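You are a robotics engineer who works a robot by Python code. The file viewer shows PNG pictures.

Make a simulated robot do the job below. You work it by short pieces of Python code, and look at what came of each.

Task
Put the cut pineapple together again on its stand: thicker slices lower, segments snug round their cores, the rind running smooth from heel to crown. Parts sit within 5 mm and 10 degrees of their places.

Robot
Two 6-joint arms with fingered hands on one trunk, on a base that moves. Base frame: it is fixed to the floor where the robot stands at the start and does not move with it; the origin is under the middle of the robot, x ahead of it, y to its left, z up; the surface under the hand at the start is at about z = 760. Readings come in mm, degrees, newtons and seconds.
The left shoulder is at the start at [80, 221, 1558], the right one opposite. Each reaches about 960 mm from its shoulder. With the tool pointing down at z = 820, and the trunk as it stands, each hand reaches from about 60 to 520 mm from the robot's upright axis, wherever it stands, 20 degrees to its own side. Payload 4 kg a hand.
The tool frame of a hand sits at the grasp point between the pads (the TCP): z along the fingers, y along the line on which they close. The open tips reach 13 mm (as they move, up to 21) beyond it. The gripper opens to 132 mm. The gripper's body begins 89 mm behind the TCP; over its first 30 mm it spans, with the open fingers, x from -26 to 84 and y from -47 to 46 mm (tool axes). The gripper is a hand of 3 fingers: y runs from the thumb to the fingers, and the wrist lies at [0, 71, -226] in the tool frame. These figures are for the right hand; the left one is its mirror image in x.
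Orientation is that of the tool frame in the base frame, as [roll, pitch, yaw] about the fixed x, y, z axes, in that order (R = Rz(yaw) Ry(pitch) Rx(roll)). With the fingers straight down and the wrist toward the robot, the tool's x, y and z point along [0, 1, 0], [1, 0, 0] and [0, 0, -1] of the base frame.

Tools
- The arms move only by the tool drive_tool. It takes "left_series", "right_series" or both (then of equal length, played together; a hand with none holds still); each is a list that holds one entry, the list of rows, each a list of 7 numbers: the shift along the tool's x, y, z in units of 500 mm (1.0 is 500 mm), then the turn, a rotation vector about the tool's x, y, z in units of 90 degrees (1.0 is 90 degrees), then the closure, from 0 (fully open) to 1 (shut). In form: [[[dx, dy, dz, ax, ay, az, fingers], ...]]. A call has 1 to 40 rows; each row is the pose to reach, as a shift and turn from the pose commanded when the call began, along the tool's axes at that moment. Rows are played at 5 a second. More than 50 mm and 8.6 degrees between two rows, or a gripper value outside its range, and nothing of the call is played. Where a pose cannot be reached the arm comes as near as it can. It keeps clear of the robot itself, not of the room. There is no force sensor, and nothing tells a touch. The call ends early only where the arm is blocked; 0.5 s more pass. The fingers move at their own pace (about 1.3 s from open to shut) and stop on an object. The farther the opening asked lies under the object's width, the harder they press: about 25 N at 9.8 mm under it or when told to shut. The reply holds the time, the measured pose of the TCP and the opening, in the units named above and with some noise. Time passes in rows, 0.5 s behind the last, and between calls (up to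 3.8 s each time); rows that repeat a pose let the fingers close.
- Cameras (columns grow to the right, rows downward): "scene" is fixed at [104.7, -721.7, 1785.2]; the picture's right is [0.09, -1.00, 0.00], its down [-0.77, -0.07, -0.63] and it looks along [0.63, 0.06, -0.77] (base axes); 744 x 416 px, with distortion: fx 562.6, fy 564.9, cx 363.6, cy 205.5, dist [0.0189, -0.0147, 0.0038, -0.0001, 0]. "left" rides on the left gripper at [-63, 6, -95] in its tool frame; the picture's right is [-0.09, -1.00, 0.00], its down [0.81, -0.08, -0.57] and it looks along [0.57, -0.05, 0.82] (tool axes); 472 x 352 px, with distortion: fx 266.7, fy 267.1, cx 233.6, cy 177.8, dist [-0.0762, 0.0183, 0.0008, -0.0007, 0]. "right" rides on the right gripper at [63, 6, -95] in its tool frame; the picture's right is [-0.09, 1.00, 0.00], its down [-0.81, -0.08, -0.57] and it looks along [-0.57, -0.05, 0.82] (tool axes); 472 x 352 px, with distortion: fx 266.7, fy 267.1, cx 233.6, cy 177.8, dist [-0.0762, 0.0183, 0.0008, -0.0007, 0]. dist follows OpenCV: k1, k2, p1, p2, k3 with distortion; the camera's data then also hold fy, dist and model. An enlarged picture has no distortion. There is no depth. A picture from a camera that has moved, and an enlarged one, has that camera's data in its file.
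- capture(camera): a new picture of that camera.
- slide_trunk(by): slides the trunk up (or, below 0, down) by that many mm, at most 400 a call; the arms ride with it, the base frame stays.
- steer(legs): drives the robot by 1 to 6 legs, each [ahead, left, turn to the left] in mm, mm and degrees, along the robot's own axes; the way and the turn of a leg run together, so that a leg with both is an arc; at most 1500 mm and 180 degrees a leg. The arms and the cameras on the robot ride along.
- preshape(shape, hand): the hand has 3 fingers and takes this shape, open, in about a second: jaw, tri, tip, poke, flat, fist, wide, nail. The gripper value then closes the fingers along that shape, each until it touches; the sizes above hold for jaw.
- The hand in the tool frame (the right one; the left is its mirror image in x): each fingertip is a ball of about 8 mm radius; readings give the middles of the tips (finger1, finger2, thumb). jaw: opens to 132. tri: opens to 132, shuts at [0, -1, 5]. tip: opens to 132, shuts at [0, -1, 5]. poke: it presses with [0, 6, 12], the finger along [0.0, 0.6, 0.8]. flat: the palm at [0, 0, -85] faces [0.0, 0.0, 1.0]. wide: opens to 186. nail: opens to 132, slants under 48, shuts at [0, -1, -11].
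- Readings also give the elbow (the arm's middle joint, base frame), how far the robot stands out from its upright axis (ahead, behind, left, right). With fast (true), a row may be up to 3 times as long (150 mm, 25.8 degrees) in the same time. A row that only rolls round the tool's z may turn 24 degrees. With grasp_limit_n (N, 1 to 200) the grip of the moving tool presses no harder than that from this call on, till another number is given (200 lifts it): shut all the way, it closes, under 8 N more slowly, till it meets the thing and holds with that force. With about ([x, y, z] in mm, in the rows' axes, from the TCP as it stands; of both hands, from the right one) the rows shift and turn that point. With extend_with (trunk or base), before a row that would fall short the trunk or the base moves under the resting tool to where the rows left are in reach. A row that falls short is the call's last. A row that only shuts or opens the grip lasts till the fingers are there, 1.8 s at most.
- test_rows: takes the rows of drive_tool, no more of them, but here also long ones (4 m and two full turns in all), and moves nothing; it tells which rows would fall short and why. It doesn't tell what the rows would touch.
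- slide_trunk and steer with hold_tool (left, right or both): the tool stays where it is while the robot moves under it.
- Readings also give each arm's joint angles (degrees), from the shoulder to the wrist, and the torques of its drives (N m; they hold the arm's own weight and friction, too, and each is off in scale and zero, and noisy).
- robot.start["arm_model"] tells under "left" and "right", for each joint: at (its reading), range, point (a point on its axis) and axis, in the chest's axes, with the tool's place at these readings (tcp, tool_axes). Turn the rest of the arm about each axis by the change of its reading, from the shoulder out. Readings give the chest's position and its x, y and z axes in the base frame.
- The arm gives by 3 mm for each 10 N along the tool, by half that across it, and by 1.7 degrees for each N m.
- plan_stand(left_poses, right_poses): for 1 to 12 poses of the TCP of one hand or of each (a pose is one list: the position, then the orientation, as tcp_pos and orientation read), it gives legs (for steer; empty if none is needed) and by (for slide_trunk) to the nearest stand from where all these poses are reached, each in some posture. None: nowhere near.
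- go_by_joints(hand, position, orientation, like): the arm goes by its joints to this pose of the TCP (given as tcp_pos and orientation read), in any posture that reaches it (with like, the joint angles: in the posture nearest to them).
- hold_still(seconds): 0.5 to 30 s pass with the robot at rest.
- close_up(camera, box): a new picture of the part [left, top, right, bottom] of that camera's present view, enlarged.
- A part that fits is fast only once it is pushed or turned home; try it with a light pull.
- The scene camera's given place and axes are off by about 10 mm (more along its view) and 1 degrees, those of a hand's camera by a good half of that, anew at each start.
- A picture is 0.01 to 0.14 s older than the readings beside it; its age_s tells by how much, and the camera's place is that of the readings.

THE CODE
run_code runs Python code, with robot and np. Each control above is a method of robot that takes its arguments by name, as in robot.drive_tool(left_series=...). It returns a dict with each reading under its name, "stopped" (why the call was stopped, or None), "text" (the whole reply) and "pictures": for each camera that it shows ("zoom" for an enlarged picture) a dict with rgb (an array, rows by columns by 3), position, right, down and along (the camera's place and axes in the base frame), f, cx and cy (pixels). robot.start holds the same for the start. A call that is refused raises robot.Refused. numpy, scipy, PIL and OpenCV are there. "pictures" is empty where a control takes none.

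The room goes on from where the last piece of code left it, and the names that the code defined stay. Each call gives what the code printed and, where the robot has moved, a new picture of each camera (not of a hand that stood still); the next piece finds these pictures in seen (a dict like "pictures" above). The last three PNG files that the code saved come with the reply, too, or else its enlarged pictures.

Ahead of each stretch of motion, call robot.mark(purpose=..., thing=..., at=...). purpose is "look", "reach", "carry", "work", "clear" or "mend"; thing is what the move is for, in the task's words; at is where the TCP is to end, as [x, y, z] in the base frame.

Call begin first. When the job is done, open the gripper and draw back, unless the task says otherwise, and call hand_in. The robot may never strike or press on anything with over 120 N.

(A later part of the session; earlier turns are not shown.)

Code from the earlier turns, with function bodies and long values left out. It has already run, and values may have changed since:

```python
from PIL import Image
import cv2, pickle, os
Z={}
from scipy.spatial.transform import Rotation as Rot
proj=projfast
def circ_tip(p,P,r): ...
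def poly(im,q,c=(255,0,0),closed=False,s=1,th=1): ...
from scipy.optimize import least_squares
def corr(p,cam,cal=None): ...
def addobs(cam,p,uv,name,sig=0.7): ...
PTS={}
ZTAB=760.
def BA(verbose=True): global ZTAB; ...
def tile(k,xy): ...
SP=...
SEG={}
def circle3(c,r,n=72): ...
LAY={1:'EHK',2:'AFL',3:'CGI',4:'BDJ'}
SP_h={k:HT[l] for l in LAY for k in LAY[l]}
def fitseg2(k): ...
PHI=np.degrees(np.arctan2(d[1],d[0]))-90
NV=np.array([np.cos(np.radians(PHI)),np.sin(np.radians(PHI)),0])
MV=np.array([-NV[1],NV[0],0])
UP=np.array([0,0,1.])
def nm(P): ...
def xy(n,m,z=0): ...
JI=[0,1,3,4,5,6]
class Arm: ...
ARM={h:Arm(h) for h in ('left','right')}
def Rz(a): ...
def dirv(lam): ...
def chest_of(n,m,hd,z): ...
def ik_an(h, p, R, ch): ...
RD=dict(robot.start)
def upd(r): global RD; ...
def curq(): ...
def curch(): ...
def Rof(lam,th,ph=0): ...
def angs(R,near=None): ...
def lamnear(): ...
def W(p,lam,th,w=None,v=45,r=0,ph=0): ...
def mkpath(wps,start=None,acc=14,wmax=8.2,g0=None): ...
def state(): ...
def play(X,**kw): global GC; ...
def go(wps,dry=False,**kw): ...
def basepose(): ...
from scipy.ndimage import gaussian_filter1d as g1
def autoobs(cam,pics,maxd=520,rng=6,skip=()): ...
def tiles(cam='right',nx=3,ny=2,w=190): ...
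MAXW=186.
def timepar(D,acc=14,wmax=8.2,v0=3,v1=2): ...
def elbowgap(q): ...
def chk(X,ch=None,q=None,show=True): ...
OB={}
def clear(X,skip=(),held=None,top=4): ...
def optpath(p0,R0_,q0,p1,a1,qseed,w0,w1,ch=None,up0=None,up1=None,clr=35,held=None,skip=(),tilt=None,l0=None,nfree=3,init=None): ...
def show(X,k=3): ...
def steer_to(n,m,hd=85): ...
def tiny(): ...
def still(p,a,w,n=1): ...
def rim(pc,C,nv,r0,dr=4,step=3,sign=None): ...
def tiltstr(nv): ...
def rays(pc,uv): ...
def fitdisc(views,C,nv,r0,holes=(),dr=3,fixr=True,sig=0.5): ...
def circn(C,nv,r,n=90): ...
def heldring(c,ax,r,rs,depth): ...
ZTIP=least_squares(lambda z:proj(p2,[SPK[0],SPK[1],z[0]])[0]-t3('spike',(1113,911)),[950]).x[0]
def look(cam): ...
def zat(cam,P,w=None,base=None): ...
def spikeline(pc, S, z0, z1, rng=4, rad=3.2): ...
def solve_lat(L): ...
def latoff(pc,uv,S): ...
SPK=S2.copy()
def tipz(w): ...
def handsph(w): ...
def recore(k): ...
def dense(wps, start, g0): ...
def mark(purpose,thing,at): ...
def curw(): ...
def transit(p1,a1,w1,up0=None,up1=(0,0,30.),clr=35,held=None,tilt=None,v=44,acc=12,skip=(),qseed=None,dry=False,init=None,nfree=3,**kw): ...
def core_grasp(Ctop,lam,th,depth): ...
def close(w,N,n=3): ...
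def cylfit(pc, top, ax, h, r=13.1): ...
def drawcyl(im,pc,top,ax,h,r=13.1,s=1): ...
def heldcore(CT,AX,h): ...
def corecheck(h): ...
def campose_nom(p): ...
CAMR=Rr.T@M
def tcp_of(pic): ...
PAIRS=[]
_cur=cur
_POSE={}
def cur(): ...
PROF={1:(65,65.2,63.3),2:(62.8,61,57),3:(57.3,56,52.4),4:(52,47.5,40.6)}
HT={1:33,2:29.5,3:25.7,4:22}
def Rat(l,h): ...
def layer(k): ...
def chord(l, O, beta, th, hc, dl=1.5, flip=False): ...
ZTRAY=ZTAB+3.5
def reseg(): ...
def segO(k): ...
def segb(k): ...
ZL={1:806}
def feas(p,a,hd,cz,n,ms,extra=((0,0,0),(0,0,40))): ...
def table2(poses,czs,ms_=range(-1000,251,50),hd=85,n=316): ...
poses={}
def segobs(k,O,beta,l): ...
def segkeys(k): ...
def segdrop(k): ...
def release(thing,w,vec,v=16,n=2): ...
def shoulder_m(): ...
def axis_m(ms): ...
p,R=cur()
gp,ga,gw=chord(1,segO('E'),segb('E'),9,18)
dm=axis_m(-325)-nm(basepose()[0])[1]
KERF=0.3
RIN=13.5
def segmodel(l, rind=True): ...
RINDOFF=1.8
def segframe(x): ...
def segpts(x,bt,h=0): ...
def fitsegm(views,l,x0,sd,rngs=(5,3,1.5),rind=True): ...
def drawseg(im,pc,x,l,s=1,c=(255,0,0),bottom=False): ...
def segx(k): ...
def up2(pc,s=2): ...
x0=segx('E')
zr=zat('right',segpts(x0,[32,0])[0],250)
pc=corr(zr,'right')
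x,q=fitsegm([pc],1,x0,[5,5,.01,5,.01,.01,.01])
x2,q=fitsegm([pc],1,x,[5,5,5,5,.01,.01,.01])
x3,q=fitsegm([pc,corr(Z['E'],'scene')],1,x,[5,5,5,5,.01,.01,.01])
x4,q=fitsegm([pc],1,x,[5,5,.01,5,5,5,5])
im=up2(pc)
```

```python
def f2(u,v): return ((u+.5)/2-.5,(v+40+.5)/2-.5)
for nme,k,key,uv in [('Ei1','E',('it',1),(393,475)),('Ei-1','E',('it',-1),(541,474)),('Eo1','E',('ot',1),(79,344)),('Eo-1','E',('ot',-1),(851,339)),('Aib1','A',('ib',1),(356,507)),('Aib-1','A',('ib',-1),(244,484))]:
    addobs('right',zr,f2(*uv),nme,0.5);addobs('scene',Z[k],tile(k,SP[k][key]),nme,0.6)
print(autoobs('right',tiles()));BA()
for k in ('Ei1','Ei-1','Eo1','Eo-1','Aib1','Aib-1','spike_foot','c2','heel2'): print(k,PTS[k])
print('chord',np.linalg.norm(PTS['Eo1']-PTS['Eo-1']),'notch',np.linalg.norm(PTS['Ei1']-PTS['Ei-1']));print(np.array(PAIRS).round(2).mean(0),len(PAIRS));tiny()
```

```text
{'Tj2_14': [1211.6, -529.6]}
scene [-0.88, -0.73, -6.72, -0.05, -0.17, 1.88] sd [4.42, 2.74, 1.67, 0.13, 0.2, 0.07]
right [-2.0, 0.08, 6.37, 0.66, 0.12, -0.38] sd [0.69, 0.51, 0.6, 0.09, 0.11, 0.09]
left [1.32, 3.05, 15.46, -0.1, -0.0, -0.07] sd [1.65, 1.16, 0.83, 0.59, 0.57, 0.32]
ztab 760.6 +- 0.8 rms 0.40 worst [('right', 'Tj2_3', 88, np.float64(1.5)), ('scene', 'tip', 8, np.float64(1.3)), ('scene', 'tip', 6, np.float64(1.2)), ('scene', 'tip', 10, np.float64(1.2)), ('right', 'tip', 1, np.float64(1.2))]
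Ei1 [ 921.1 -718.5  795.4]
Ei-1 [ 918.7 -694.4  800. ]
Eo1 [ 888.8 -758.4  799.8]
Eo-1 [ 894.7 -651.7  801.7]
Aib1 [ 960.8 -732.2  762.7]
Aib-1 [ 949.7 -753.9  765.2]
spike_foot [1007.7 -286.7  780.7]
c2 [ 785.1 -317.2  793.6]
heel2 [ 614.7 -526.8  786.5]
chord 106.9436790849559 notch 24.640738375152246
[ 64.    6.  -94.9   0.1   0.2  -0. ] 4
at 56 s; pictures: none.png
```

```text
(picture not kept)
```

```python
CAMT=np.array([63.3,6,-95.]);_POSE.clear()
zrE1=zr
xe,q=fitsegm([corr(zr,'right')],1,x2,[5,5,5,5,.01,.01,.01]);print(xe,q)
gp,ga,gw=chord(1,xe[:3]-[0,0,HT[1]],xe[3],9,18)
X=mkpath([W(gp+[0,0,20],*ga[:2],w=gw+18,v=14,r=10),W(gp,*ga[:2],v=9)]);chk(X);clear(X,skip=segkeys('E'));play(X);print(RD['right_fingertips'])
zr=zat('right',segpts(xe,[32,0])[0],340);pc=corr(zr,'right')
x5,q=fitsegm([pc],1,xe,[5,5,5,5,.01,.01,.01]);print('here',x5,q)
x6,q=fitsegm([pc,corr(zrE1,'right')],1,xe,[5,5,5,5,.01,.01,.01]);print('two views',x6,q)
def tipsinseg(x):
    p,R=cur();return [((p+R@np.array(t)-x[:3])@segframe(x)).round(1).tolist() for t in RD['right_fingertips']]
print('tips b,t,h',tipsinseg(x5))
im=up2(pc);drawseg(im,pc,x5,1,2);Image.fromarray(im[40:640]).save('a.png')
```

```text
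[ 924.8 -707.   799.9  189.1    0.     0.     0. ] (0.11, 58, 66)
rows 5 margins [  9.  74.  58. 130.  43.  61.] at [4 2 0 4 0 0] maxerr 0.1 Lmax 587 minJ6 67 maxstep 2 wrist nmax 970 qend [  98.    8.   83.  -34.  -67. -108.]
   elbow gap min 51  lowest tcp z 792
   clear [('table', (13, 4, 0)), ('F3', (17, 3, 12)), ('F1', (25, 4, 12)), ('F0', (40, 4, 12))]
t 57.4 tcp [ 883.4 -705.4  791. ] nm [1020.1 -487.2] ang [194.6   9.    0. ] w 129.9 q [  99.    8.   84.  -33.  -67. -109.] chest [ 321.1 -382.3 1410.5] stopped None
  off target [ 0.3 -0.7 -0.9]
[[12.1, 73.2, 4.6], [-12.0, 72.5, 4.6], [0.3, -74.5, 4.0]]
here [ 924.8 -707.5  799.7  189.4    0.     0.     0. ] (0.13, 58, 66)
two views [ 924.9 -707.4  799.7  188.9    0.     0.     0. ] (0.12, 108, 132)
tips b,t,h [[59.2, -71.4, -15.2], [35.4, -72.8, -11.4], [34.4, 74.7, -12.7]]
at 57 s; pictures: scene, right, a.png
```

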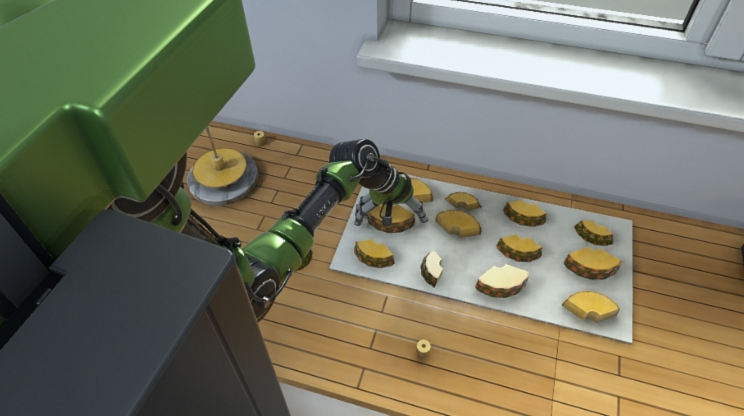

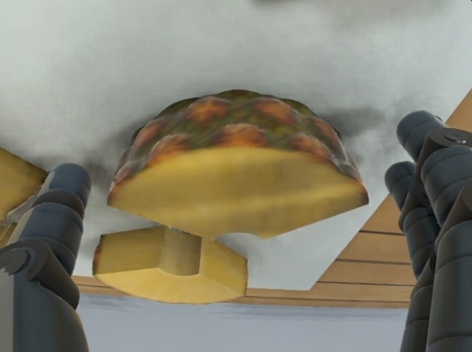

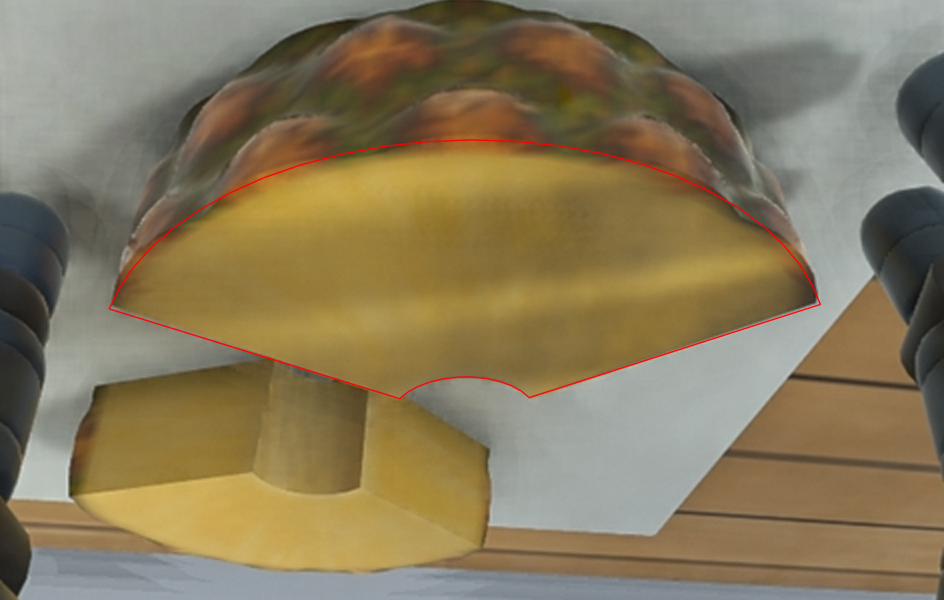

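```python
ZTRAY=766.7
close(gw-9,10)
zr=zat('right',segpts(x5,[32,0])[0],340);pc=corr(zr,'right')
x7,q=fitsegm([pc],1,x5,[5,5,.3,5,.3,.3,5]);print('flat',x7,q)
x8,q=fitsegm([pc],1,x7,[5,5,1,5,5,5,5]);print('free',x8,q)
print('tips b,t,h',tipsinseg(x7))
im=up2(pc);drawseg(im,pc,x7,1,2);Image.fromarray(im[40:640]).save('a.png')
```

```text
t 59.3 tcp [ 883.4 -704.9  791.6] nm [1020.  -486.7] ang [194.5   9.    0.1] w 97.5 q [  99.    8.   84.  -33.  -67. -109.] chest [ 321.3 -382.3 1410.5] stopped None
  off target [-0.   0.5  0.6]
[[11.9, 53.4, 6.0], [-11.5, 58.3, 5.0], [-0.3, -56.8, 4.3]]
flat [ 922.9 -701.9  800.4  191.5    0.7    0.     2.3] (0.14, 62, 66)
free [ 923.9 -702.3  800.5  189.     3.6    1.8   -0.4] (0.08, 64, 66)
tips b,t,h [[53.2, -48.7, -16.1], [30.5, -54.8, -11.7], [35.7, 60.8, -12.6]]
at 59 s; pictures: scene, right, a.png
```

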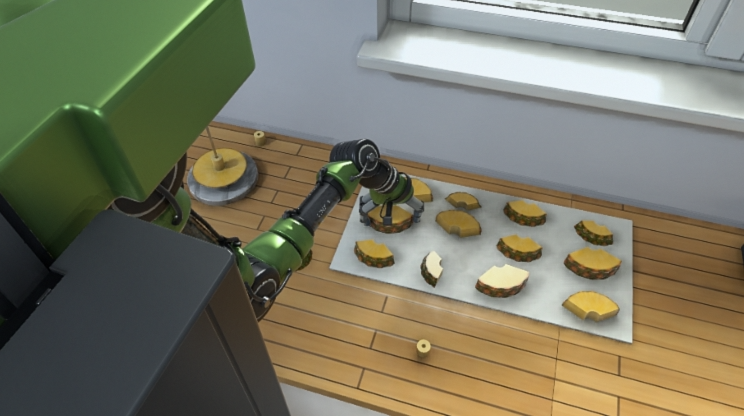

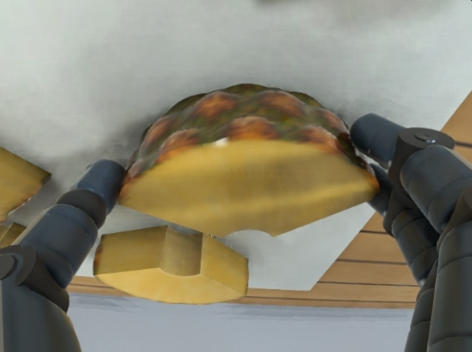

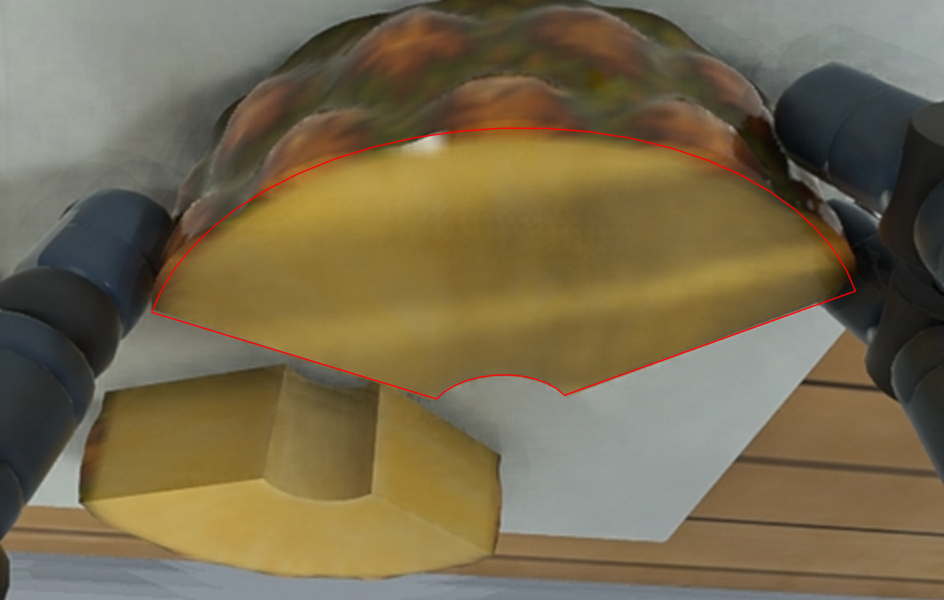

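```python
def drawtips(im,pc,s=1):
    p,R=cur()
    for i,t in enumerate(RD['right_fingertips']): poly(im,circ_tip(pc,p+R@np.array(t),9 if i==2 else 8),(0,255,255),s=s)
p,R=cur();ims=[]
for i in (2,1):
    z=zat('right',p+R@np.array(RD['right_fingertips'][i]),110);im=(255*(z['rgb']/255.)**0.65).astype(np.uint8);drawtips(im,corr(z,'right'));ims.append(im[:350])
z=zat('scene',p);im=z['rgb'].copy();drawtips(im,corr(z,'scene'));ims.append(im[30:380,110:640])
Image.fromarray(np.hstack(ims)).save('a.png')
```

```text
at 59 s; pictures: a.png
```

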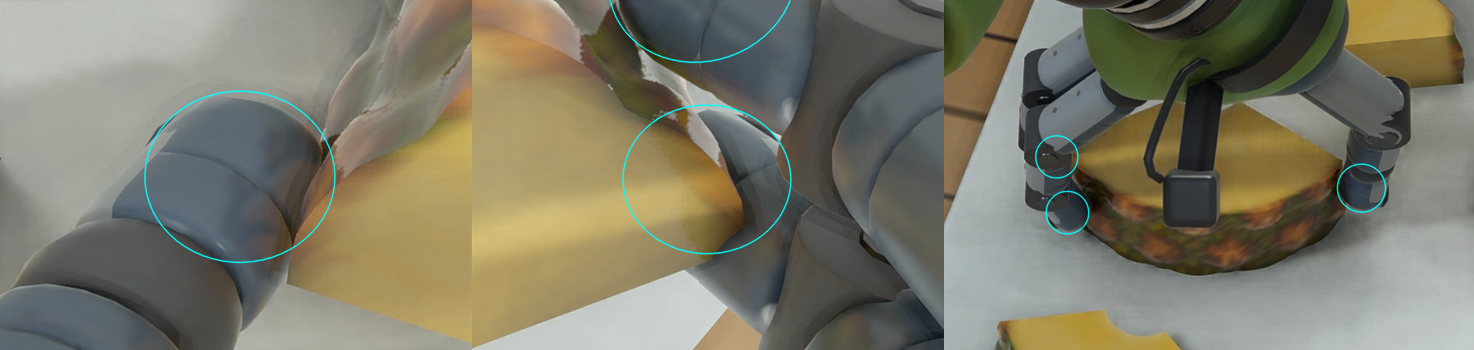

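```python
def intool(x):
    p,R=cur();return R.T@(x[:3]-p),R.T@segframe(x),x[6]
def fromtool(T,p=None,R=None):
    if p is None: p,R=cur()
    F=Rz(-PHI)@R@T[1];be=np.degrees(np.arctan2(F[1,0],F[0,0]));e=Rot.from_matrix(Rz(-be)@F).as_euler('yx'+'z',degrees=True)
    return np.r_[p+R@T[0],be+e[2],e[0],e[1],T[2]]
TS=intool(x7);segdrop('E')
mark('carry','segment of the thickest slice',SPK+dirv(25)*40+[0,0,830])
p,R=cur();a=angs(R,lamnear());go([W(p+[0,0,45],*a[:2],ph=a[2],v=14)],grasp_limit_n=5);print(RD['right_fingertips'])
x0=fromtool(TS);zr=zat('right',segpts(x0,[32,0])[0],340);pc=corr(zr,'right');print('expected',x0)
x7,q=fitsegm([pc],1,x0,[5,5,2,5,.3,.3,5]);print('flat',x7,q)
x8,q=fitsegm([pc],1,x7,[5,5,3,5,5,5,3]);print('free',x8,q)
print('tips b,t,h',tipsinseg(x8))
im=up2(pc);drawseg(im,pc,x8,1,2,bottom=True);Image.fromarray(im[0:600]).save('a.png')
```

```text
rows 4 margins [  9.  74.  56. 130.  42.  60.] at [0 2 3 0 3 3] maxerr 0.0 Lmax 581 minJ6 68 maxstep 2 wrist nmax 968 qend [  98.    8.   91.  -33.  -73. -112.]
   elbow gap min 51  lowest tcp z 801
t 61.2 tcp [ 883.4 -705.6  836.7] nm [1020.1 -487.4] ang [194.6   9.    0.1] w 103.1 q [  99.    8.   91.  -32.  -73. -113.] chest [ 321.1 -382.4 1410.5] stopped None
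  off target [ 0.  -0.7  0.1]
[[11.6, 57.6, 6.0], [-11.8, 59.3, 4.9], [0.3, -60.4, 4.0]]
expected [ 923.  -702.5  845.6 -168.4    0.7    0.     2.3]
flat [ 923.  -700.4  848.  -168.9    0.8    0.     8.7] (0.25, 24, 38)
free [ 926.2 -701.6  849.6 -173.2    7.1    1.9    9.5] (0.27, 27, 44)
tips b,t,h [[62.2, -47.7, -11.6], [39.2, -52.3, -9.5], [35.7, 67.9, -14.8]]
at 61 s; pictures: scene, right, a.png
```

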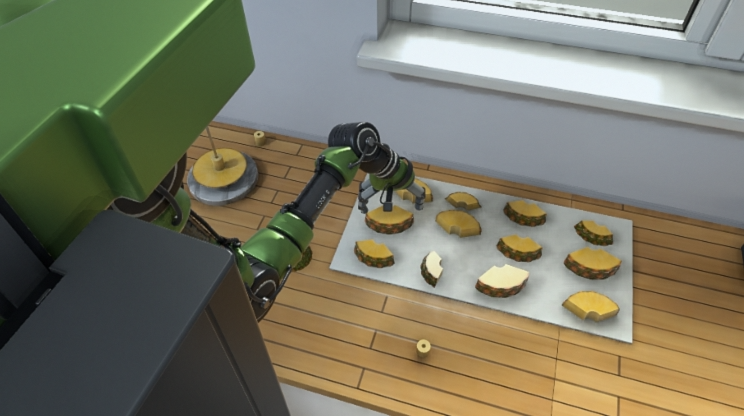

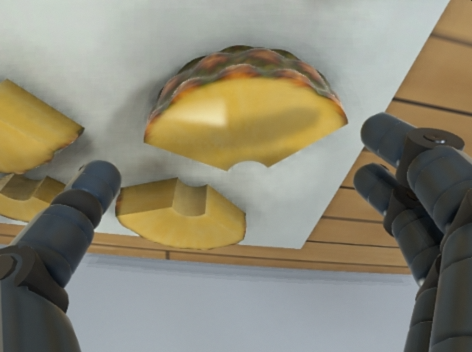

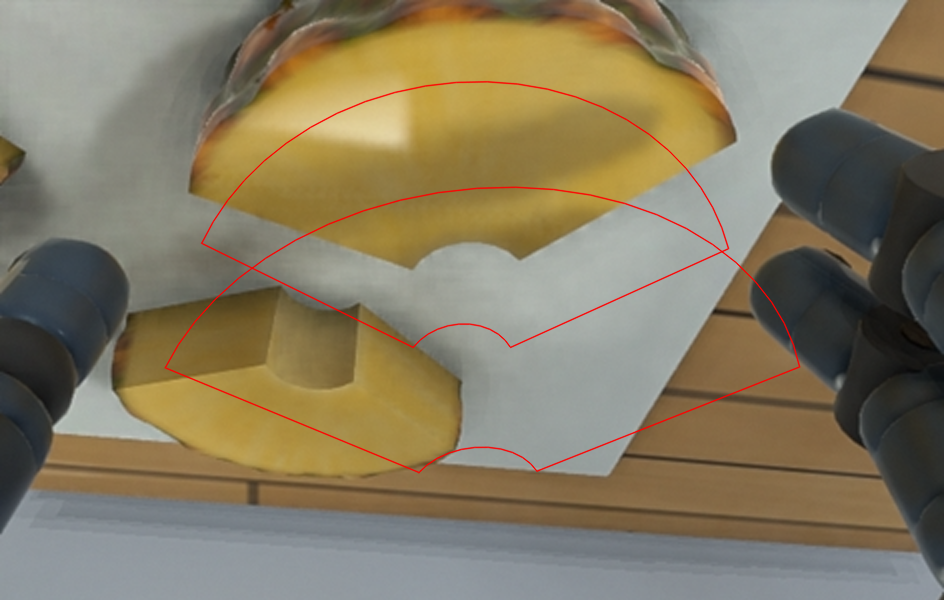

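```python
def findseg(l,x0,w=250,free=True):
    zr=zat('right',segpts(x0,[30,0])[0],w);pc=corr(zr,'right');best=None
    for d in ((0,0,0),(4,0,0),(-4,0,0),(0,4,0),(0,-4,0),(0,0,6),(0,0,-6)):
        xs=x0.copy();xs[:3]+=dirv(x0[3])*d[0]+dirv(x0[3]+90)*d[1];xs[3]+=d[2]
        x,q=fitsegm([pc],l,xs,[5,5,1 if free else .01,5,.01,.01,.01])
        if best is None or q[1]>best[1][1]: best=(x,q)
        if q[1]>=52: break
    x,q=fitsegm([pc],l,best[0],[3,3,1.5 if free else .01,3,.01,.01,.01],rngs=(2,1.2))
    im=up2(pc,1.5);drawseg(im,pc,x,l,1.5);Image.fromarray(im[40:480]).save('a.png');print('seg',x[:4],q,'moved',(x-x0)[:4])
    return x,q
x0=x5.copy();x0[:2]=[921,-701];x0[3]=194
xe,q=findseg(1,x0);assert q[1]>45
gp,ga,gw=chord(1,np.r_[xe[:2],xe[2]-HT[1]],xe[3],9,18,dl=5);print(gp,ga,gw)
mark('mend','segment of the thickest slice',gp)
X=mkpath([W(gp+[0,0,32],*ga[:2],w=128,v=14,r=8),W(gp,*ga[:2],v=10)]);X=np.vstack([still(cur()[0],angs(cur()[1],lamnear()),118),X]);X[1:,6]=1-128/MAXW;chk(X);play(X)
x5,q=findseg(1,xe,340);print('tips b,t,h',tipsinseg(x5))
```

```text
seg [ 921.  -700.2  799.8  195.9] (0.11, 60, 66) moved [-0.   0.8  0.1  1.9]
[ 875.9 -703.3  791.7] [201.3   9.    0. ] 108.05054122188837
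rows 7 margins [  7.  72.  56. 132.  42.  54.] at [6 3 2 0 0 3] maxerr 0.1 Lmax 578 minJ6 63 maxstep 3 wrist nmax 968 qend [ 100.    6.   86.  -30.  -63. -116.]
   elbow gap min 51  lowest tcp z 792
t 63.2 tcp [ 875.8 -702.4  792.2] nm [1012.  -486.1] ang [201.1   9.    0.1] w 128.8 q [ 100.    6.   86.  -30.  -63. -116.] chest [ 321.1 -382.3 1410.5] stopped None
  off target [-0.1  0.8  0.5]
seg [ 921.8 -700.5  800.4  196.2] (0.06, 60, 66) moved [ 0.8 -0.3  0.6  0.3]
tips b,t,h [[62.4, -71.0, -16.4], [39.5, -72.8, -11.6], [39.3, 72.7, -13.0]]
at 63 s; pictures: scene, right, a.png
```

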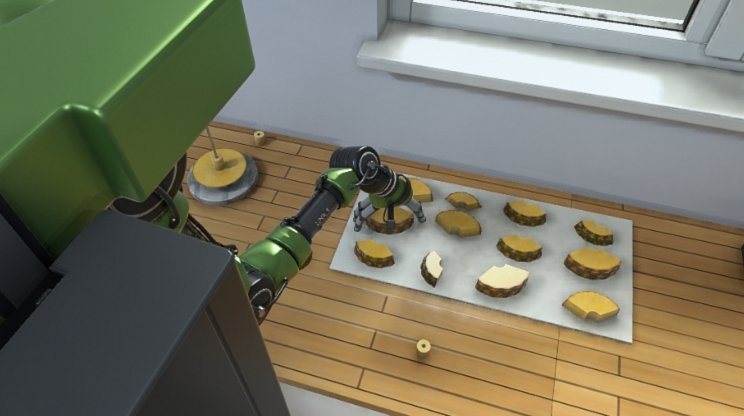

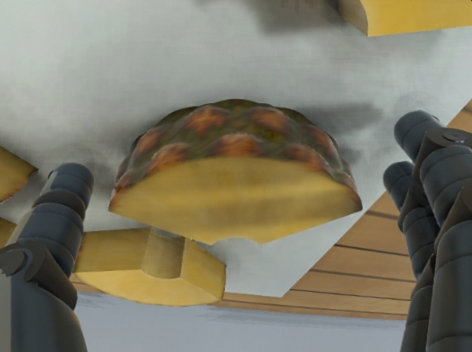

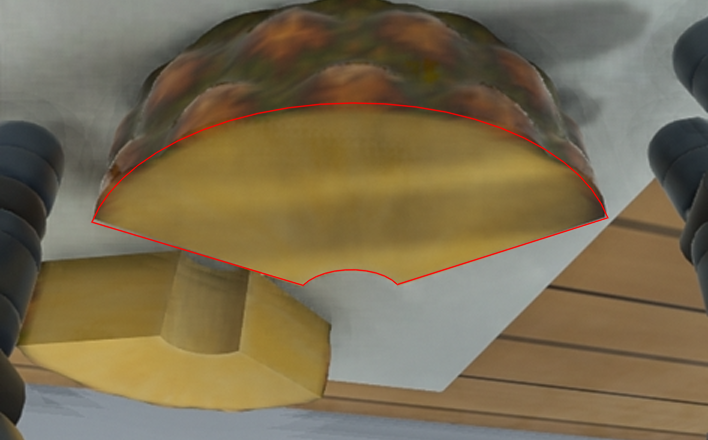

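```python
def close(w,N,n=3,shift=None):
    p,R=cur();a=np.array(angs(R,lamnear()))
    if shift is not None: p=p+shift
    r=play(still(p,a,w,n),grasp_limit_n=N);print(RD['right_fingertips']);return r
def inhand(l,x0,w=340):
    zr=zat('right',segpts(x0,[30,0])[0],w);pc=corr(zr,'right')
    x7,q=fitsegm([pc],l,x0,[5,5,2,5,.3,.3,4]);print('flat',x7,q)
    x8,q2=fitsegm([pc],l,x7,[4,4,2,4,4,4,2],rngs=(3,1.5));print('free',x8,q2,'expected',x0)
    print('tips b,t,h',tipsinseg(x7))
    im=up2(pc,1.5);drawseg(im,pc,x7,l,1.5,bottom=True);Image.fromarray(im[0:480]).save('a.png');return x7,x8,q
close(92,7,shift=-dirv(x5[3])*1.0)
x7,x8,q=inhand(1,x5)
```

```text
t 64.4 tcp [ 876.4 -703.4  790.7] nm [1012.8 -486.9] ang [201.1   9.1   0.1] w 98.3 q [ 100.    6.   86.  -30.  -63. -116.] chest [ 321.  -382.4 1410.5] stopped None
  off target [-0.4 -1.  -1.4]
[[11.1, 52.9, 5.7], [-11.9, 57.1, 6.5], [0.1, -55.2, 5.0]]
flat [ 920.4 -701.3  801.9  197.7    0.1   -0.     4. ] (0.45, 27, 55)
free [ 920.6 -700.3  805.9  200.7    8.4   -0.4    5.6] (0.38, 33, 63) expected [ 921.8 -700.5  800.4  196.2    0.     0.     0. ]
tips b,t,h [[57.1, -53.7, -18.6], [34.6, -59.2, -15.8], [40.2, 53.6, -15.9]]
at 64 s; pictures: scene, right, a.png
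```

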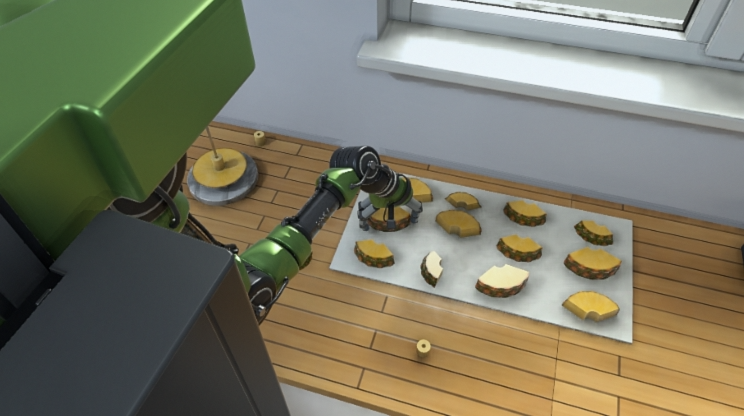

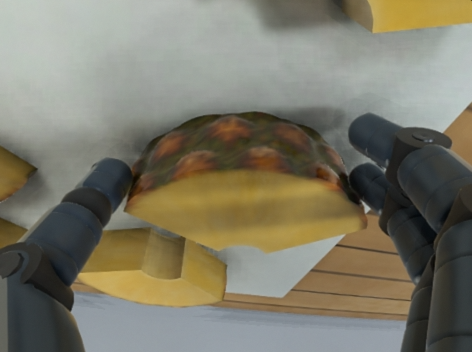

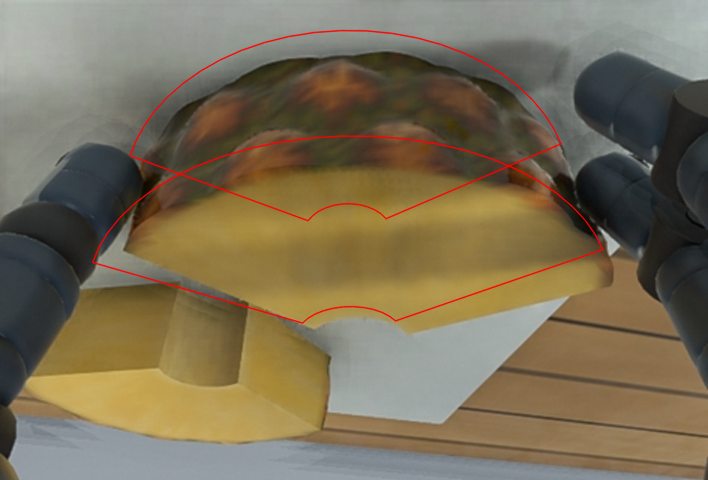

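```python
def widefit(pc,l,x0,B=(-12,-8,-4,0,4),T=(-8,-4,0,4,8),A=(-12,-6,0,6,12),sd=(5,5,.5,5,.01,.01,2)):
    M=segmodel(l,False);img=cv2.GaussianBlur(pc['rgb'],(0,0),3).astype(np.float32);c=[]
    yel=img[...,0]-img[...,2]
    for b in np.arange(B[0],B[-1]+.1,1.5):
        for t in np.arange(T[0],T[-1]+.1,1.5):
            for a in np.arange(A[0],A[-1]+.1,2):
                x=x0.copy();x[:3]+=dirv(x0[3])*b+dirv(x0[3]+90)*t;x[3]+=a
                q=proj(pc,segpts(x,np.vstack([M[:,:2]-1.5*M[:,2:4],M[:,:2]+1.5*M[:,2:4]]))).astype(np.float32);v=cv2.remap(img,q[None,:,0],q[None,:,1],cv2.INTER_LINEAR)[0]
                d=np.linalg.norm(v[:len(M)]-v[len(M):],axis=1);c.append((np.sum(np.sqrt(d)),x))
    c.sort(key=lambda e:-e[0]);r=[fitsegm([pc],l,x,sd,rngs=(3,2,1.2)) for _,x in c[:4]]
    return max(r,key=lambda e:e[1][1])
zr=zat('right',segpts(x5,[25,0])[0],340);pc=corr(zr,'right');x9,q=widefit(pc,1,x5);print(x9,q,x9-x5);T_=np.array(tipsinseg(x9));print(T_,'r',np.hypot(T_[:,0],T_[:,1]),'ang',np.degrees(np.arctan2(T_[:,1],T_[:,0])))
im=up2(pc,1.5);drawseg(im,pc,x9,1,1.5);drawtips(im,pc,1.5);Image.fromarray(im[0:480]).save('a.png')
```

```text
[ 926.3 -699.   800.9  188.8    0.     0.     2.8] (0.07, 64, 66) [ 4.5  1.5  0.5 -7.3  0.   0.   2.8]
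[[ 70.4 -41.6 -17.7]
 [ 49.  -50.5 -14.8]
 [ 37.1  61.8 -15. ]] r [81.8 70.4 72.1] ang [-30.6 -45.9  59. ]
at 64 s; pictures: a.png
```

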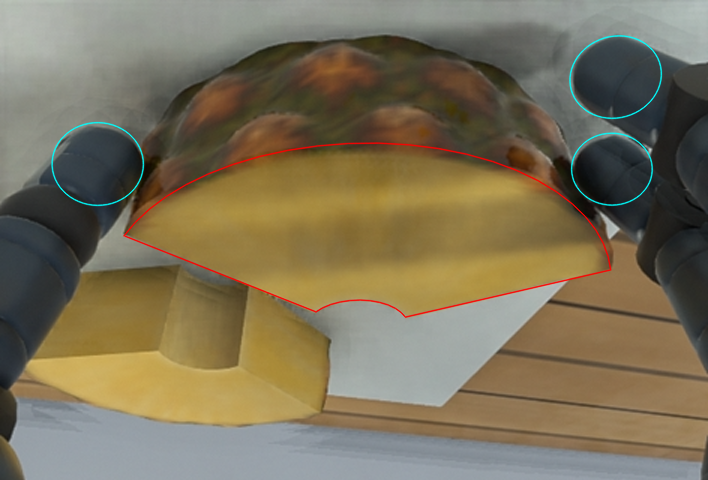

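```python
def vgrip(l,O,beta,th,hc,bt=2.7,bf=-2.6):
    # one corner between the two fingers, thumb on the other corner. bt,bf: thumb and inner finger outward of the seen corner
    b=dirv(beta);t=dirv(beta+90);R_=Rat(l,hc);dh=12*np.sin(np.radians(th))
    T=O+hc*UP+b*(R_*.51+bt)+t*(R_*.86+5.5);F=O+(hc+dh)*UP+b*(R_*.51+bf)-t*(R_*.86+0.5)
    d=F-T;L=np.linalg.norm(d[:2]);az=np.degrees(np.arctan2(d@MV,d@NV));gam=np.degrees(np.arcsin(12*np.cos(np.radians(th))/L))
    lam=beta+(az+90+gam-beta+180)%360-180;w=L*np.cos(np.radians(gam))-17;R=Rof(lam,th)
    return T-R@np.array([0,-(w/2+9),5]),np.array([lam,th,0]),w
xe=x9.copy();xe[6]=0;xe[2]=799.9
gp,ga,gw=vgrip(1,xe[:3]-[0,0,33],xe[3],9,18);print(gp,ga,gw,cur()[0])
mark('mend','segment of the thickest slice',gp)
p,R=cur();a=angs(R,lamnear())
X=np.vstack([still(p,a,126,2),timepar(dense([W(gp,*ga[:2],v=6)],np.r_[p,a],1-126/MAXW))]);chk(X);play(X,grasp_limit_n=10)
x5,q=findseg(1,xe,340);print('tips b,t,h',tipsinseg(x5))
```

```text
[ 886.2 -698.4  789.8] [192.   9.   0.] 100.51897273970789 [ 876.4 -703.4  790.7]
rows 6 margins [  7.  72.  62. 129.  46.  57.] at [0 0 0 5 5 0] maxerr 0.1 Lmax 590 minJ6 63 maxstep 4 wrist nmax 972 qend [  97.    9.   82.  -35.  -69. -104.]
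   elbow gap min 51  lowest tcp z 790
t 67.0 tcp [ 886.6 -697.4  790.4] nm [1021.4 -478.7] ang [192.1   8.9  -0.1] w 126.1 q [  98.    8.   83.  -35.  -69. -105.] chest [ 321.1 -382.3 1410.5] stopped None
  off target [0.4 1.  0.5]
seg [ 928.5 -697.8  800.5  189.1] (0.09, 56, 66) moved [2.3 1.3 0.6 0.3]
tips b,t,h [[56.6, -66.6, -16.3], [32.9, -68.4, -13.6], [38.2, 74.4, -14.9]]
at 67 s; pictures: scene, right, a.png
```

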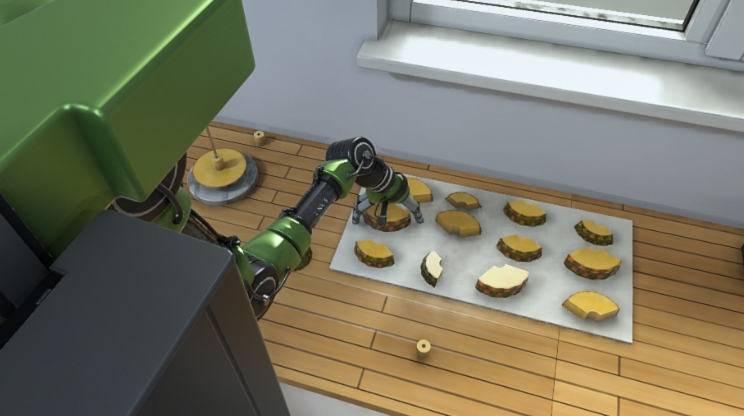

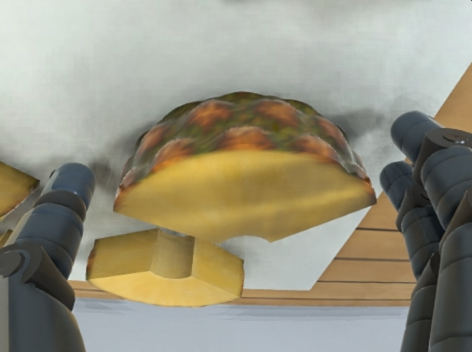

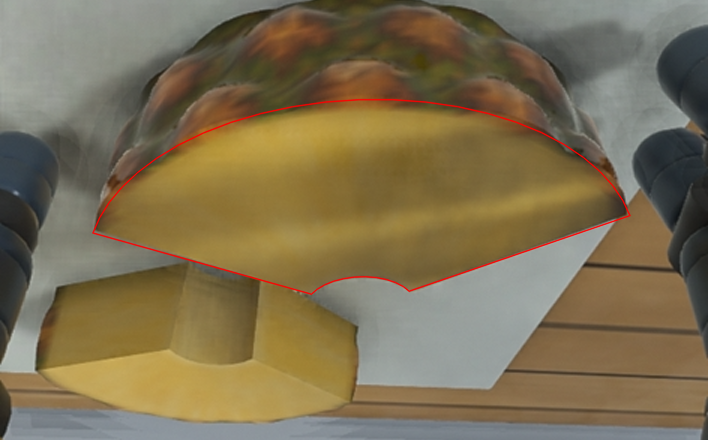

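```python
gp,ga,gw=vgrip(1,x5[:3]-[0,0,33],x5[3],9,18);p,R=cur();a=angs(R,lamnear());sh=(gp-p)*[1,1,0];print(sh)
play(np.vstack([still(p+sh,a,122),still(p+sh,a,110),still(p+sh,a,gw-9,3)]));print(RD['right_fingertips'])
def inhand(l,x0,w=340,wide=False):
    zr=zat('right',segpts(x0,[28,0])[0],w);pc=corr(zr,'right')
    x7,q=fitsegm([pc],l,x0,[5,5,1,5,.3,.3,3])
    if q[1]<48 or wide: x7,q=widefit(pc,l,x0,B=(-8,8),sd=(5,5,1,5,.3,.3,3))
    print('flat',x7,q,'change',(x7-x0)[:4])
    x8,q2=fitsegm([pc],l,x7,[4,4,2,4,4,4,2],rngs=(3,1.5));print('free',x8,q2)
    print('tips b,t,h',tipsinseg(x7))
    im=up2(pc,1.5);drawseg(im,pc,x7,l,1.5,bottom=True);Image.fromarray(im[0:480]).save('a.png');return x7,x8,q
x7,x8,q=inhand(1,x5)
```

```text
[ 1.9 -0.   0. ]
t 69.3 tcp [ 887.8 -698.7  788.1] nm [1022.9 -479.7] ang [192.1   8.8  -0. ] w 95.6 q [  98.    9.   82.  -35.  -69. -105.] chest [ 321.3 -382.3 1410.5] stopped None
  off target [-0.7 -1.3 -2.3]
[[11.3, 55.5, 6.8], [-11.6, 55.8, 5.6], [0.3, -55.1, 5.3]]
flat [ 922.6 -695.   802.4  191.6    0.5    0.     6.8] (0.1, 64, 66) change [-6.   2.8  1.9  2.5]
free [ 923.4 -695.2  802.3  190.7    2.3    0.7    5.1] (0.08, 65, 66)
tips b,t,h [[45.4, -50.9, -22.3], [22.9, -51.3, -17.8], [33.8, 59.6, -19.4]]
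at 69 s; pictures: scene, right, a.png
```

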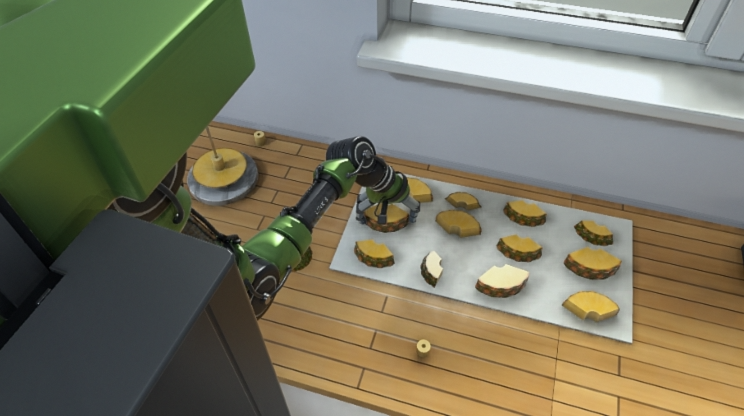

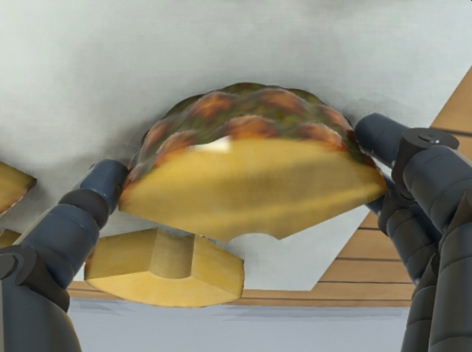

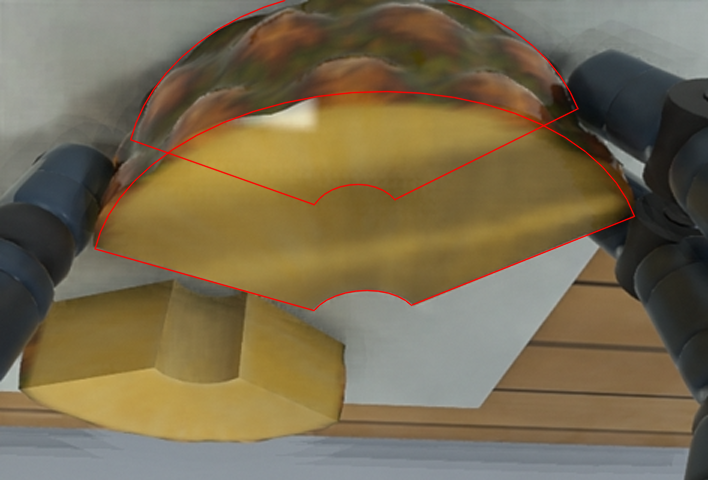

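```python
TS=intool(x7)
mark('carry','segment of the thickest slice',SPK+dirv(25)*40+[0,0,830])
p,R=cur();a=angs(R,lamnear());go([W(p+[0,0,45],*a[:2],ph=a[2],v=12)]);print(RD['right_fingertips'])
x7,x8,q=inhand(1,fromtool(TS))
```

```text
rows 5 margins [ 10.  75.  57. 129.  40.  63.] at [0 3 4 0 4 4] maxerr 0.0 Lmax 587 minJ6 70 maxstep 2 wrist nmax 974 qend [  97.    9.   90.  -34.  -75. -109.]
   elbow gap min 52  lowest tcp z 796
t 70.7 tcp [ 888.7 -697.7  833.1] nm [1023.5 -478.5] ang [192.1   8.9  -0. ] w 96.7 q [  98.    8.   90.  -33.  -75. -109.] chest [ 321.3 -382.3 1410.5] stopped None
  off target [0.9 1.  0. ]
[[11.3, 55.5, 6.8], [-11.6, 55.8, 5.6], [0.3, -55.1, 5.3]]
flat [ 921.5 -693.4  848.9 -168.     0.9   -0.     8.9] (0.13, 57, 66) change [-2.   0.6  1.4  0.4]
free [ 922.2 -693.5  848.7 -167.7    2.3   -0.4    7.4] (0.11, 59, 66)
tips b,t,h [[43.3, -50.6, -23.6], [20.8, -50.9, -19.2], [32.3, 60.0, -20.5]]
at 71 s; pictures: scene, right, a.png
```

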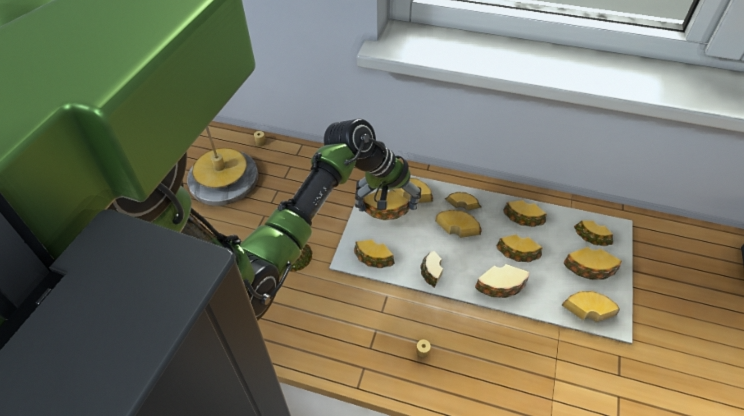

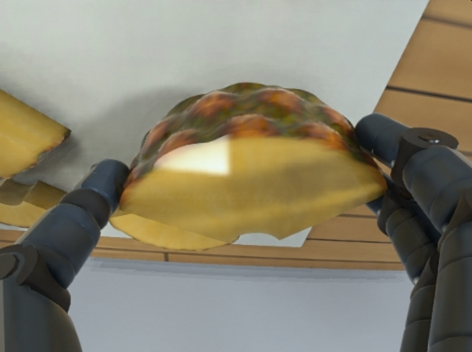

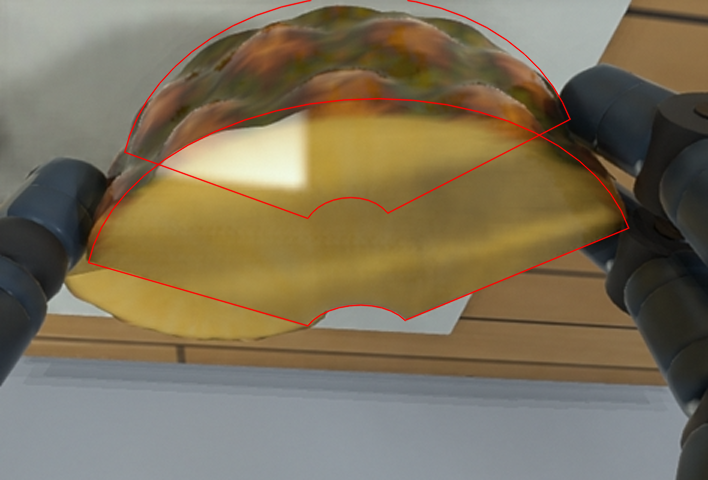

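```python
BC=34.
def segpts(x,bt,h=0):
    bt=np.atleast_2d(bt);e=x[7] if len(x)>7 else 0
    return x[:3]+np.c_[BC+(bt[:,0]-BC)*(1+e/100),bt[:,1]*(1-x[6]/100),np.zeros(len(bt))+h]@segframe(x).T
def fitsegm(views,l,x0,sd,rngs=(5,3,1.5),rind=True):
    M=segmodel(l,rind);x=np.zeros(8);x[:len(x0)]=x0;x0=x.copy();sd=np.r_[sd,[.01]*(8-len(sd))]
    imgs=[cv2.GaussianBlur(pc['rgb'],(0,0),0.7).astype(np.float32) for pc in views]
    for rng in rngs:
        us=np.arange(-rng-1,rng+1.01,0.05);data=[]
        for pc,img in zip(views,imgs):
            P=segpts(x,(M[:,None,:2]+us[None,:,None]*M[:,None,2:4]).reshape(-1,2));q=proj(pc,P).reshape(len(M),len(us),2).astype(np.float32)
            ok=(q.min((1,2))>1)&(q[...,0].max(1)<img.shape[1]-2)&(q[...,1].max(1)<img.shape[0]-2)
            v=cv2.remap(img,q[...,0],q[...,1],cv2.INTER_LINEAR);gs=np.where(M[:,4:]==1,np.linalg.norm(g1(v,5,axis=1,order=1),axis=2),np.maximum(-g1(v[...,1],10,axis=1,order=1),0))
            gs=gs*np.exp(-0.5*(us/(rng*1.3))**2);i=20+np.argmax(gs[:,20:-20],1);k=np.arange(len(M));ok&=gs[k,i]>0.12
            data.append((pc['position'],rays(pc,q[k,i][ok].astype(float)),M[ok]))
        def res(x):
            F=segframe(x);o=[]
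            for O,D,m in data:
                P=O+D*(((x[:3]-O)@F[:,2])/(D@F[:,2]))[:,None];bt=((P-x[:3])@F)[:,:2];bt=np.c_[BC+(bt[:,0]-BC)/(1+x[7]/100),bt[:,1]/(1-x[6]/100)];o.append(np.sum((bt-m[:,:2])*m[:,2:4],1)*m[:,4])
            return np.concatenate(o)
        def f(dx):
            e=res(x0+dx*sd)/max(0.25,rng/6);return np.r_[np.sign(e)*np.sqrt(np.log1p(e*e)),dx]
        x=x0+least_squares(f,(x-x0)/sd+1e-3).x*sd
    e=res(x);return x,(round(float(np.median(np.abs(e))),2),int((np.abs(e)<0.4).sum()),len(e))
def intool(x):
    p,R=cur();return R.T@(x[:3]-p),R.T@segframe(x),x[6:]
def segx(k): return np.r_[segO(k)+[0,0,HT[layer(k)]],segb(k),0,0,0,0]
def pens(x,l):
    T=np.array(tipsinseg(x));r=np.hypot(T[:,0],T[:,1]);Rr_=[Rat(l,HT[l]+h) for h in T[:,2]]
    print('tips b,t,h',T.tolist(),'sink f1 %.1f f2(face) %.1f thumb %.1f at %.0f deg'%(Rr_[0]+8-r[0],8-(-.866*T[1,0]-.5*T[1,1]),Rr_[2]+9-r[2],np.degrees(np.arctan2(T[2,1],T[2,0]))))
zr=zat('right',segpts(x7,[28,0])[0],340);pc=corr(zr,'right');p,R=cur()
o=pc['position'];xs=np.r_[x7,0];xs[:3]=o+(x7[:3]-o)*(p[2]+10.1-o[2])/(x7[2]-o[2]);xs[4]=0;xs[6]=4;xs[7]=6;xs[:3]+=dirv(xs[3])*2
xa,q=fitsegm([pc],1,xs,[5,5,.01,4,.01,.01,4,6]);print(xa,q);pens(xa,1)
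xb,q=fitsegm([pc],1,xa,[5,5,.01,4,4,2,4,6]);print(xb,q);pens(xb,1)
im=up2(pc,1.5);drawseg(im,pc,xa,1,1.5,bottom=True);Image.fromarray(im[0:480]).save('a.png')
```

```text
[ 927.1 -693.4  843.2 -168.1    0.    -0.     2.    11.1] (0.15, 54, 66)
tips b,t,h [[48.5, -50.4, -18.6], [26.1, -50.8, -13.8], [37.6, 60.1, -15.4]] sink f1 3.3 f2(face) 5.2 thumb 3.2 at 58 deg
[ 928.6 -693.5  843.2 -167.9    2.7   -0.2   -0.7    7.4] (0.1, 57, 65)
tips b,t,h [[50.7, -50.6, -16.4], [28.1, -50.9, -12.7], [39.9, 60.0, -13.2]] sink f1 1.6 f2(face) 6.9 thumb 1.9 at 56 deg
at 71 s; pictures: a.png
```

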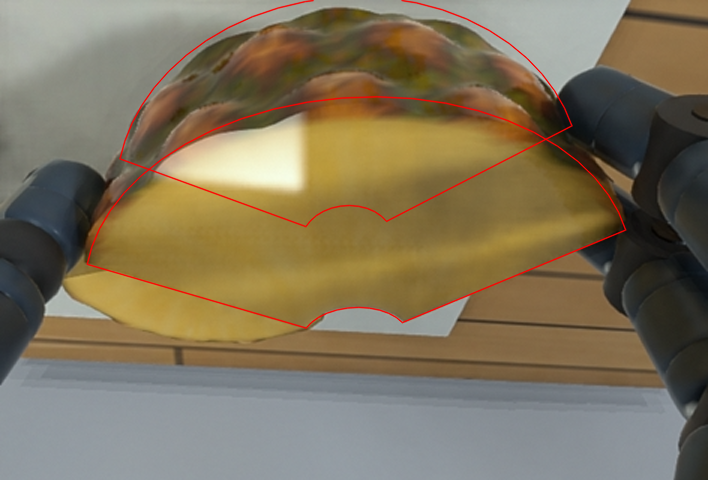

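```python
xa[:3]+=dirv(xa[3])*0.8;TS=intool(xa)
def placepose(TS,l,beta,s=0,up=0):
    F=Rz(beta+PHI);R=F@TS[1].T;apex=SPK+[0,0,ZL[l]+HT[l]+up]+dirv(beta)*s
    return apex-R@TS[0],np.array(angs(R,beta))
def heldseg(TS,l):
    R_=PROF[l][0];h=HT[l]/2;S=[]
    for a,r in ((0,.75),(25,.75),(-25,.75),(47,.78),(-47,.78),(0,.45),(30,.45),(-30,.45)):
        S.append(np.r_[TS[0]+TS[1]@[r*R_*np.cos(np.radians(a)),r*R_*np.sin(np.radians(a)),-h],h])
    return np.array(S)
poses={'fin':placepose(TS,1,25),'pre':placepose(TS,1,25,7,14)};print(poses)
_feas=feas
def feas(p,a,hd,cz,n,ms,extra=((0,0,0),)): return _feas(p,a,hd,cz,n,ms,extra)
table2(poses,(1390,1410),range(-300,51,25),n=320);table2(poses,(1390,1410),range(-300,51,25),n=332)
def future(ms,n,hd=85,cz=None):
    c0,R0c=curch();o,h=basepose();Rn=Rz(hd+PHI-h);on=xy(n,axis_m(ms));T=lambda P:on+Rn@(P-np.r_[o,0])
    p,R=cur();return (T(c0),Rn@R0c),T(p),Rn@R
ch,p0,R0_=future(-150,330);p1,a1=poses['pre'];qs,L=ik_an('right',p1,Rof(*a1),ch);print(qs,L)
held=heldseg(TS,1)
D=optpath(p0,R0_,curq(),p1,a1,qs,curw(),curw(),ch,up0=np.array([0,0,25.]),up1=np.array([0,0,25.]),clr=28,held=held,tilt=16,nfree=4);X=timepar(D);chk(X,ch);clear(X,held=held,top=6);show(X,2);tiny()
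```

```text
{'fin': (array([1042.7, -273.6,  828.9]), array([25.2,  8.9,  0. ])), 'pre': (array([1049.6, -272.1,  842.9]), array([25.2,  8.9,  0. ]))}
ms from range(-300, 51, 25) cz (1390, 1410)
  fin      ..##########666 | ...##########4#
  pre      ..#########6666 | ...############
ms from range(-300, 51, 25) cz (1390, 1410)
  fin      ##########66666 | ..#############
  pre      #########666666 | .###########666
[  77.7   36.8   48.3   36.3 -104.1   78.5] 685.4306884009557
rows 25 margins [ 10.  75.  45. 126.   4.  65.] at [ 0  0 13  5 18  0] maxerr 0.0 Lmax 688 minJ6 76 maxstep 12 wrist nmax 1146 qend [  78.   37.   48.   36. -104.   78.]
   elbow gap min 52  lowest tcp z 820
   clear [('core', (5, 24, 35)), ('spike', (14, 24, 21)), ('stack', (14, 24, 29)), ('wall', (27, 23, 28)), ('table', (28, 14, 32)), ('stand', (39, 24, 29))]
   1035,-305,835 191/9/-0 | 1039,-303,829 180/9/-2 | 1056,-295,823 164/9/-3 | 1081,-277,825 148/10/-3 | 1104,-255,829 132/10/-4 | 1116,-241,826 115/9/-7 | 1119,-235,821 99/7/-10 | 1123,-228,821 83/5/-13 | 1127,-209,829 67/3/-14 | 1132,-162,852 51/1/-14 | 1123,-76,880 38/0/-10 | 1095,-27,864 28/6/-2 | 1084,-28,843 25/9/0
at 71 s; pictures: none.png
```

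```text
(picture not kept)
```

```python
steer_to(325,axis_m(-170))
transit(p1,a1,curw(),up0=(0,0,25),up1=(0,0,25),clr=32,held=held,tilt=16,nfree=4,v=38,acc=10)
def inhand(l,TS,w=340,sd=(3,3,.01,3,.01,.01,2,3)):
    x0=fromtool(TS);zr=zat('right',segpts(x0,[26,0])[0],w);pc=corr(zr,'right')
    x,q=fitsegm([pc],l,x0,sd,rind=False,rngs=(3,2,1.2));d=x-x0;print('in hand',x,q,'change b,t,yaw %.1f %.1f %.1f'%(d[:3]@dirv(x[3]),d[:3]@dirv(x[3]+90),d[3]))
    o=spikeline(pc,SPK,ZL[l+1]+8,ZL[l+1]+28);print('spike lateral',np.array(o[:2]))
    im=up2(pc,1.5);drawseg(im,pc,x,l,1.5);poly(im,proj(pc,circle3(SPK+[0,0,ZL[l+1]],13.1)),(0,0,255),s=1.5);poly(im,proj(pc,[SPK+[0,0,ZL[l+1]],SPK+[0,0,ZTIP]]),(0,0,255),s=1.5);Image.fromarray(im[0:526]).save('a.png');return x,o
x,o=inhand(1,TS)
```

```text
base [ 325.7 -228.9] 85.1 t 73.0 None []
rows 27 margins [ 10.  75.  43. 127.   4.  64.] at [ 0  0 26 26 16  0] maxerr 0.0 Lmax 691 minJ6 76 maxstep 11 wrist nmax 1146 qend [  76.   39.   45.   37. -102.   79.]
   elbow gap min 51  lowest tcp z 826
   clear [('core', (5, 26, 35)), ('spike', (14, 26, 21)), ('stack', (14, 26, 29)), ('wall', (27, 26, 28))]
   1032,-322,836 191/9/-1 | 1047,-318,842 177/8/-4 | 1083,-295,853 152/8/-5 | 1116,-255,850 128/11/-7 | 1125,-230,831 103/9/-12 | 1126,-216,826 79/5/-15 | 1129,-182,846 54/1/-14 | 1127,-86,886 35/-2/-11 | 1094,-24,859 27/6/-2
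t 79.0 tcp [1050.  -270.5  842.9] nm [1084.   -25.9] ang [25.1  8.5  0.2] w 95.9 q [  76.   37.   48.   37. -103.   80.] chest [ 329.5 -226.  1409.9] stopped None
  off target [0.4 1.6 0. ]
in hand [1013.8 -283.5  852.8   25.7   -0.4    0.2    1.1   15.6] (0.17, 29, 37) change b,t,yaw -0.5 -0.3 0.8
spike lateral [-0.4  6. ]
at 79 s; pictures: scene, right, left, a.png
```

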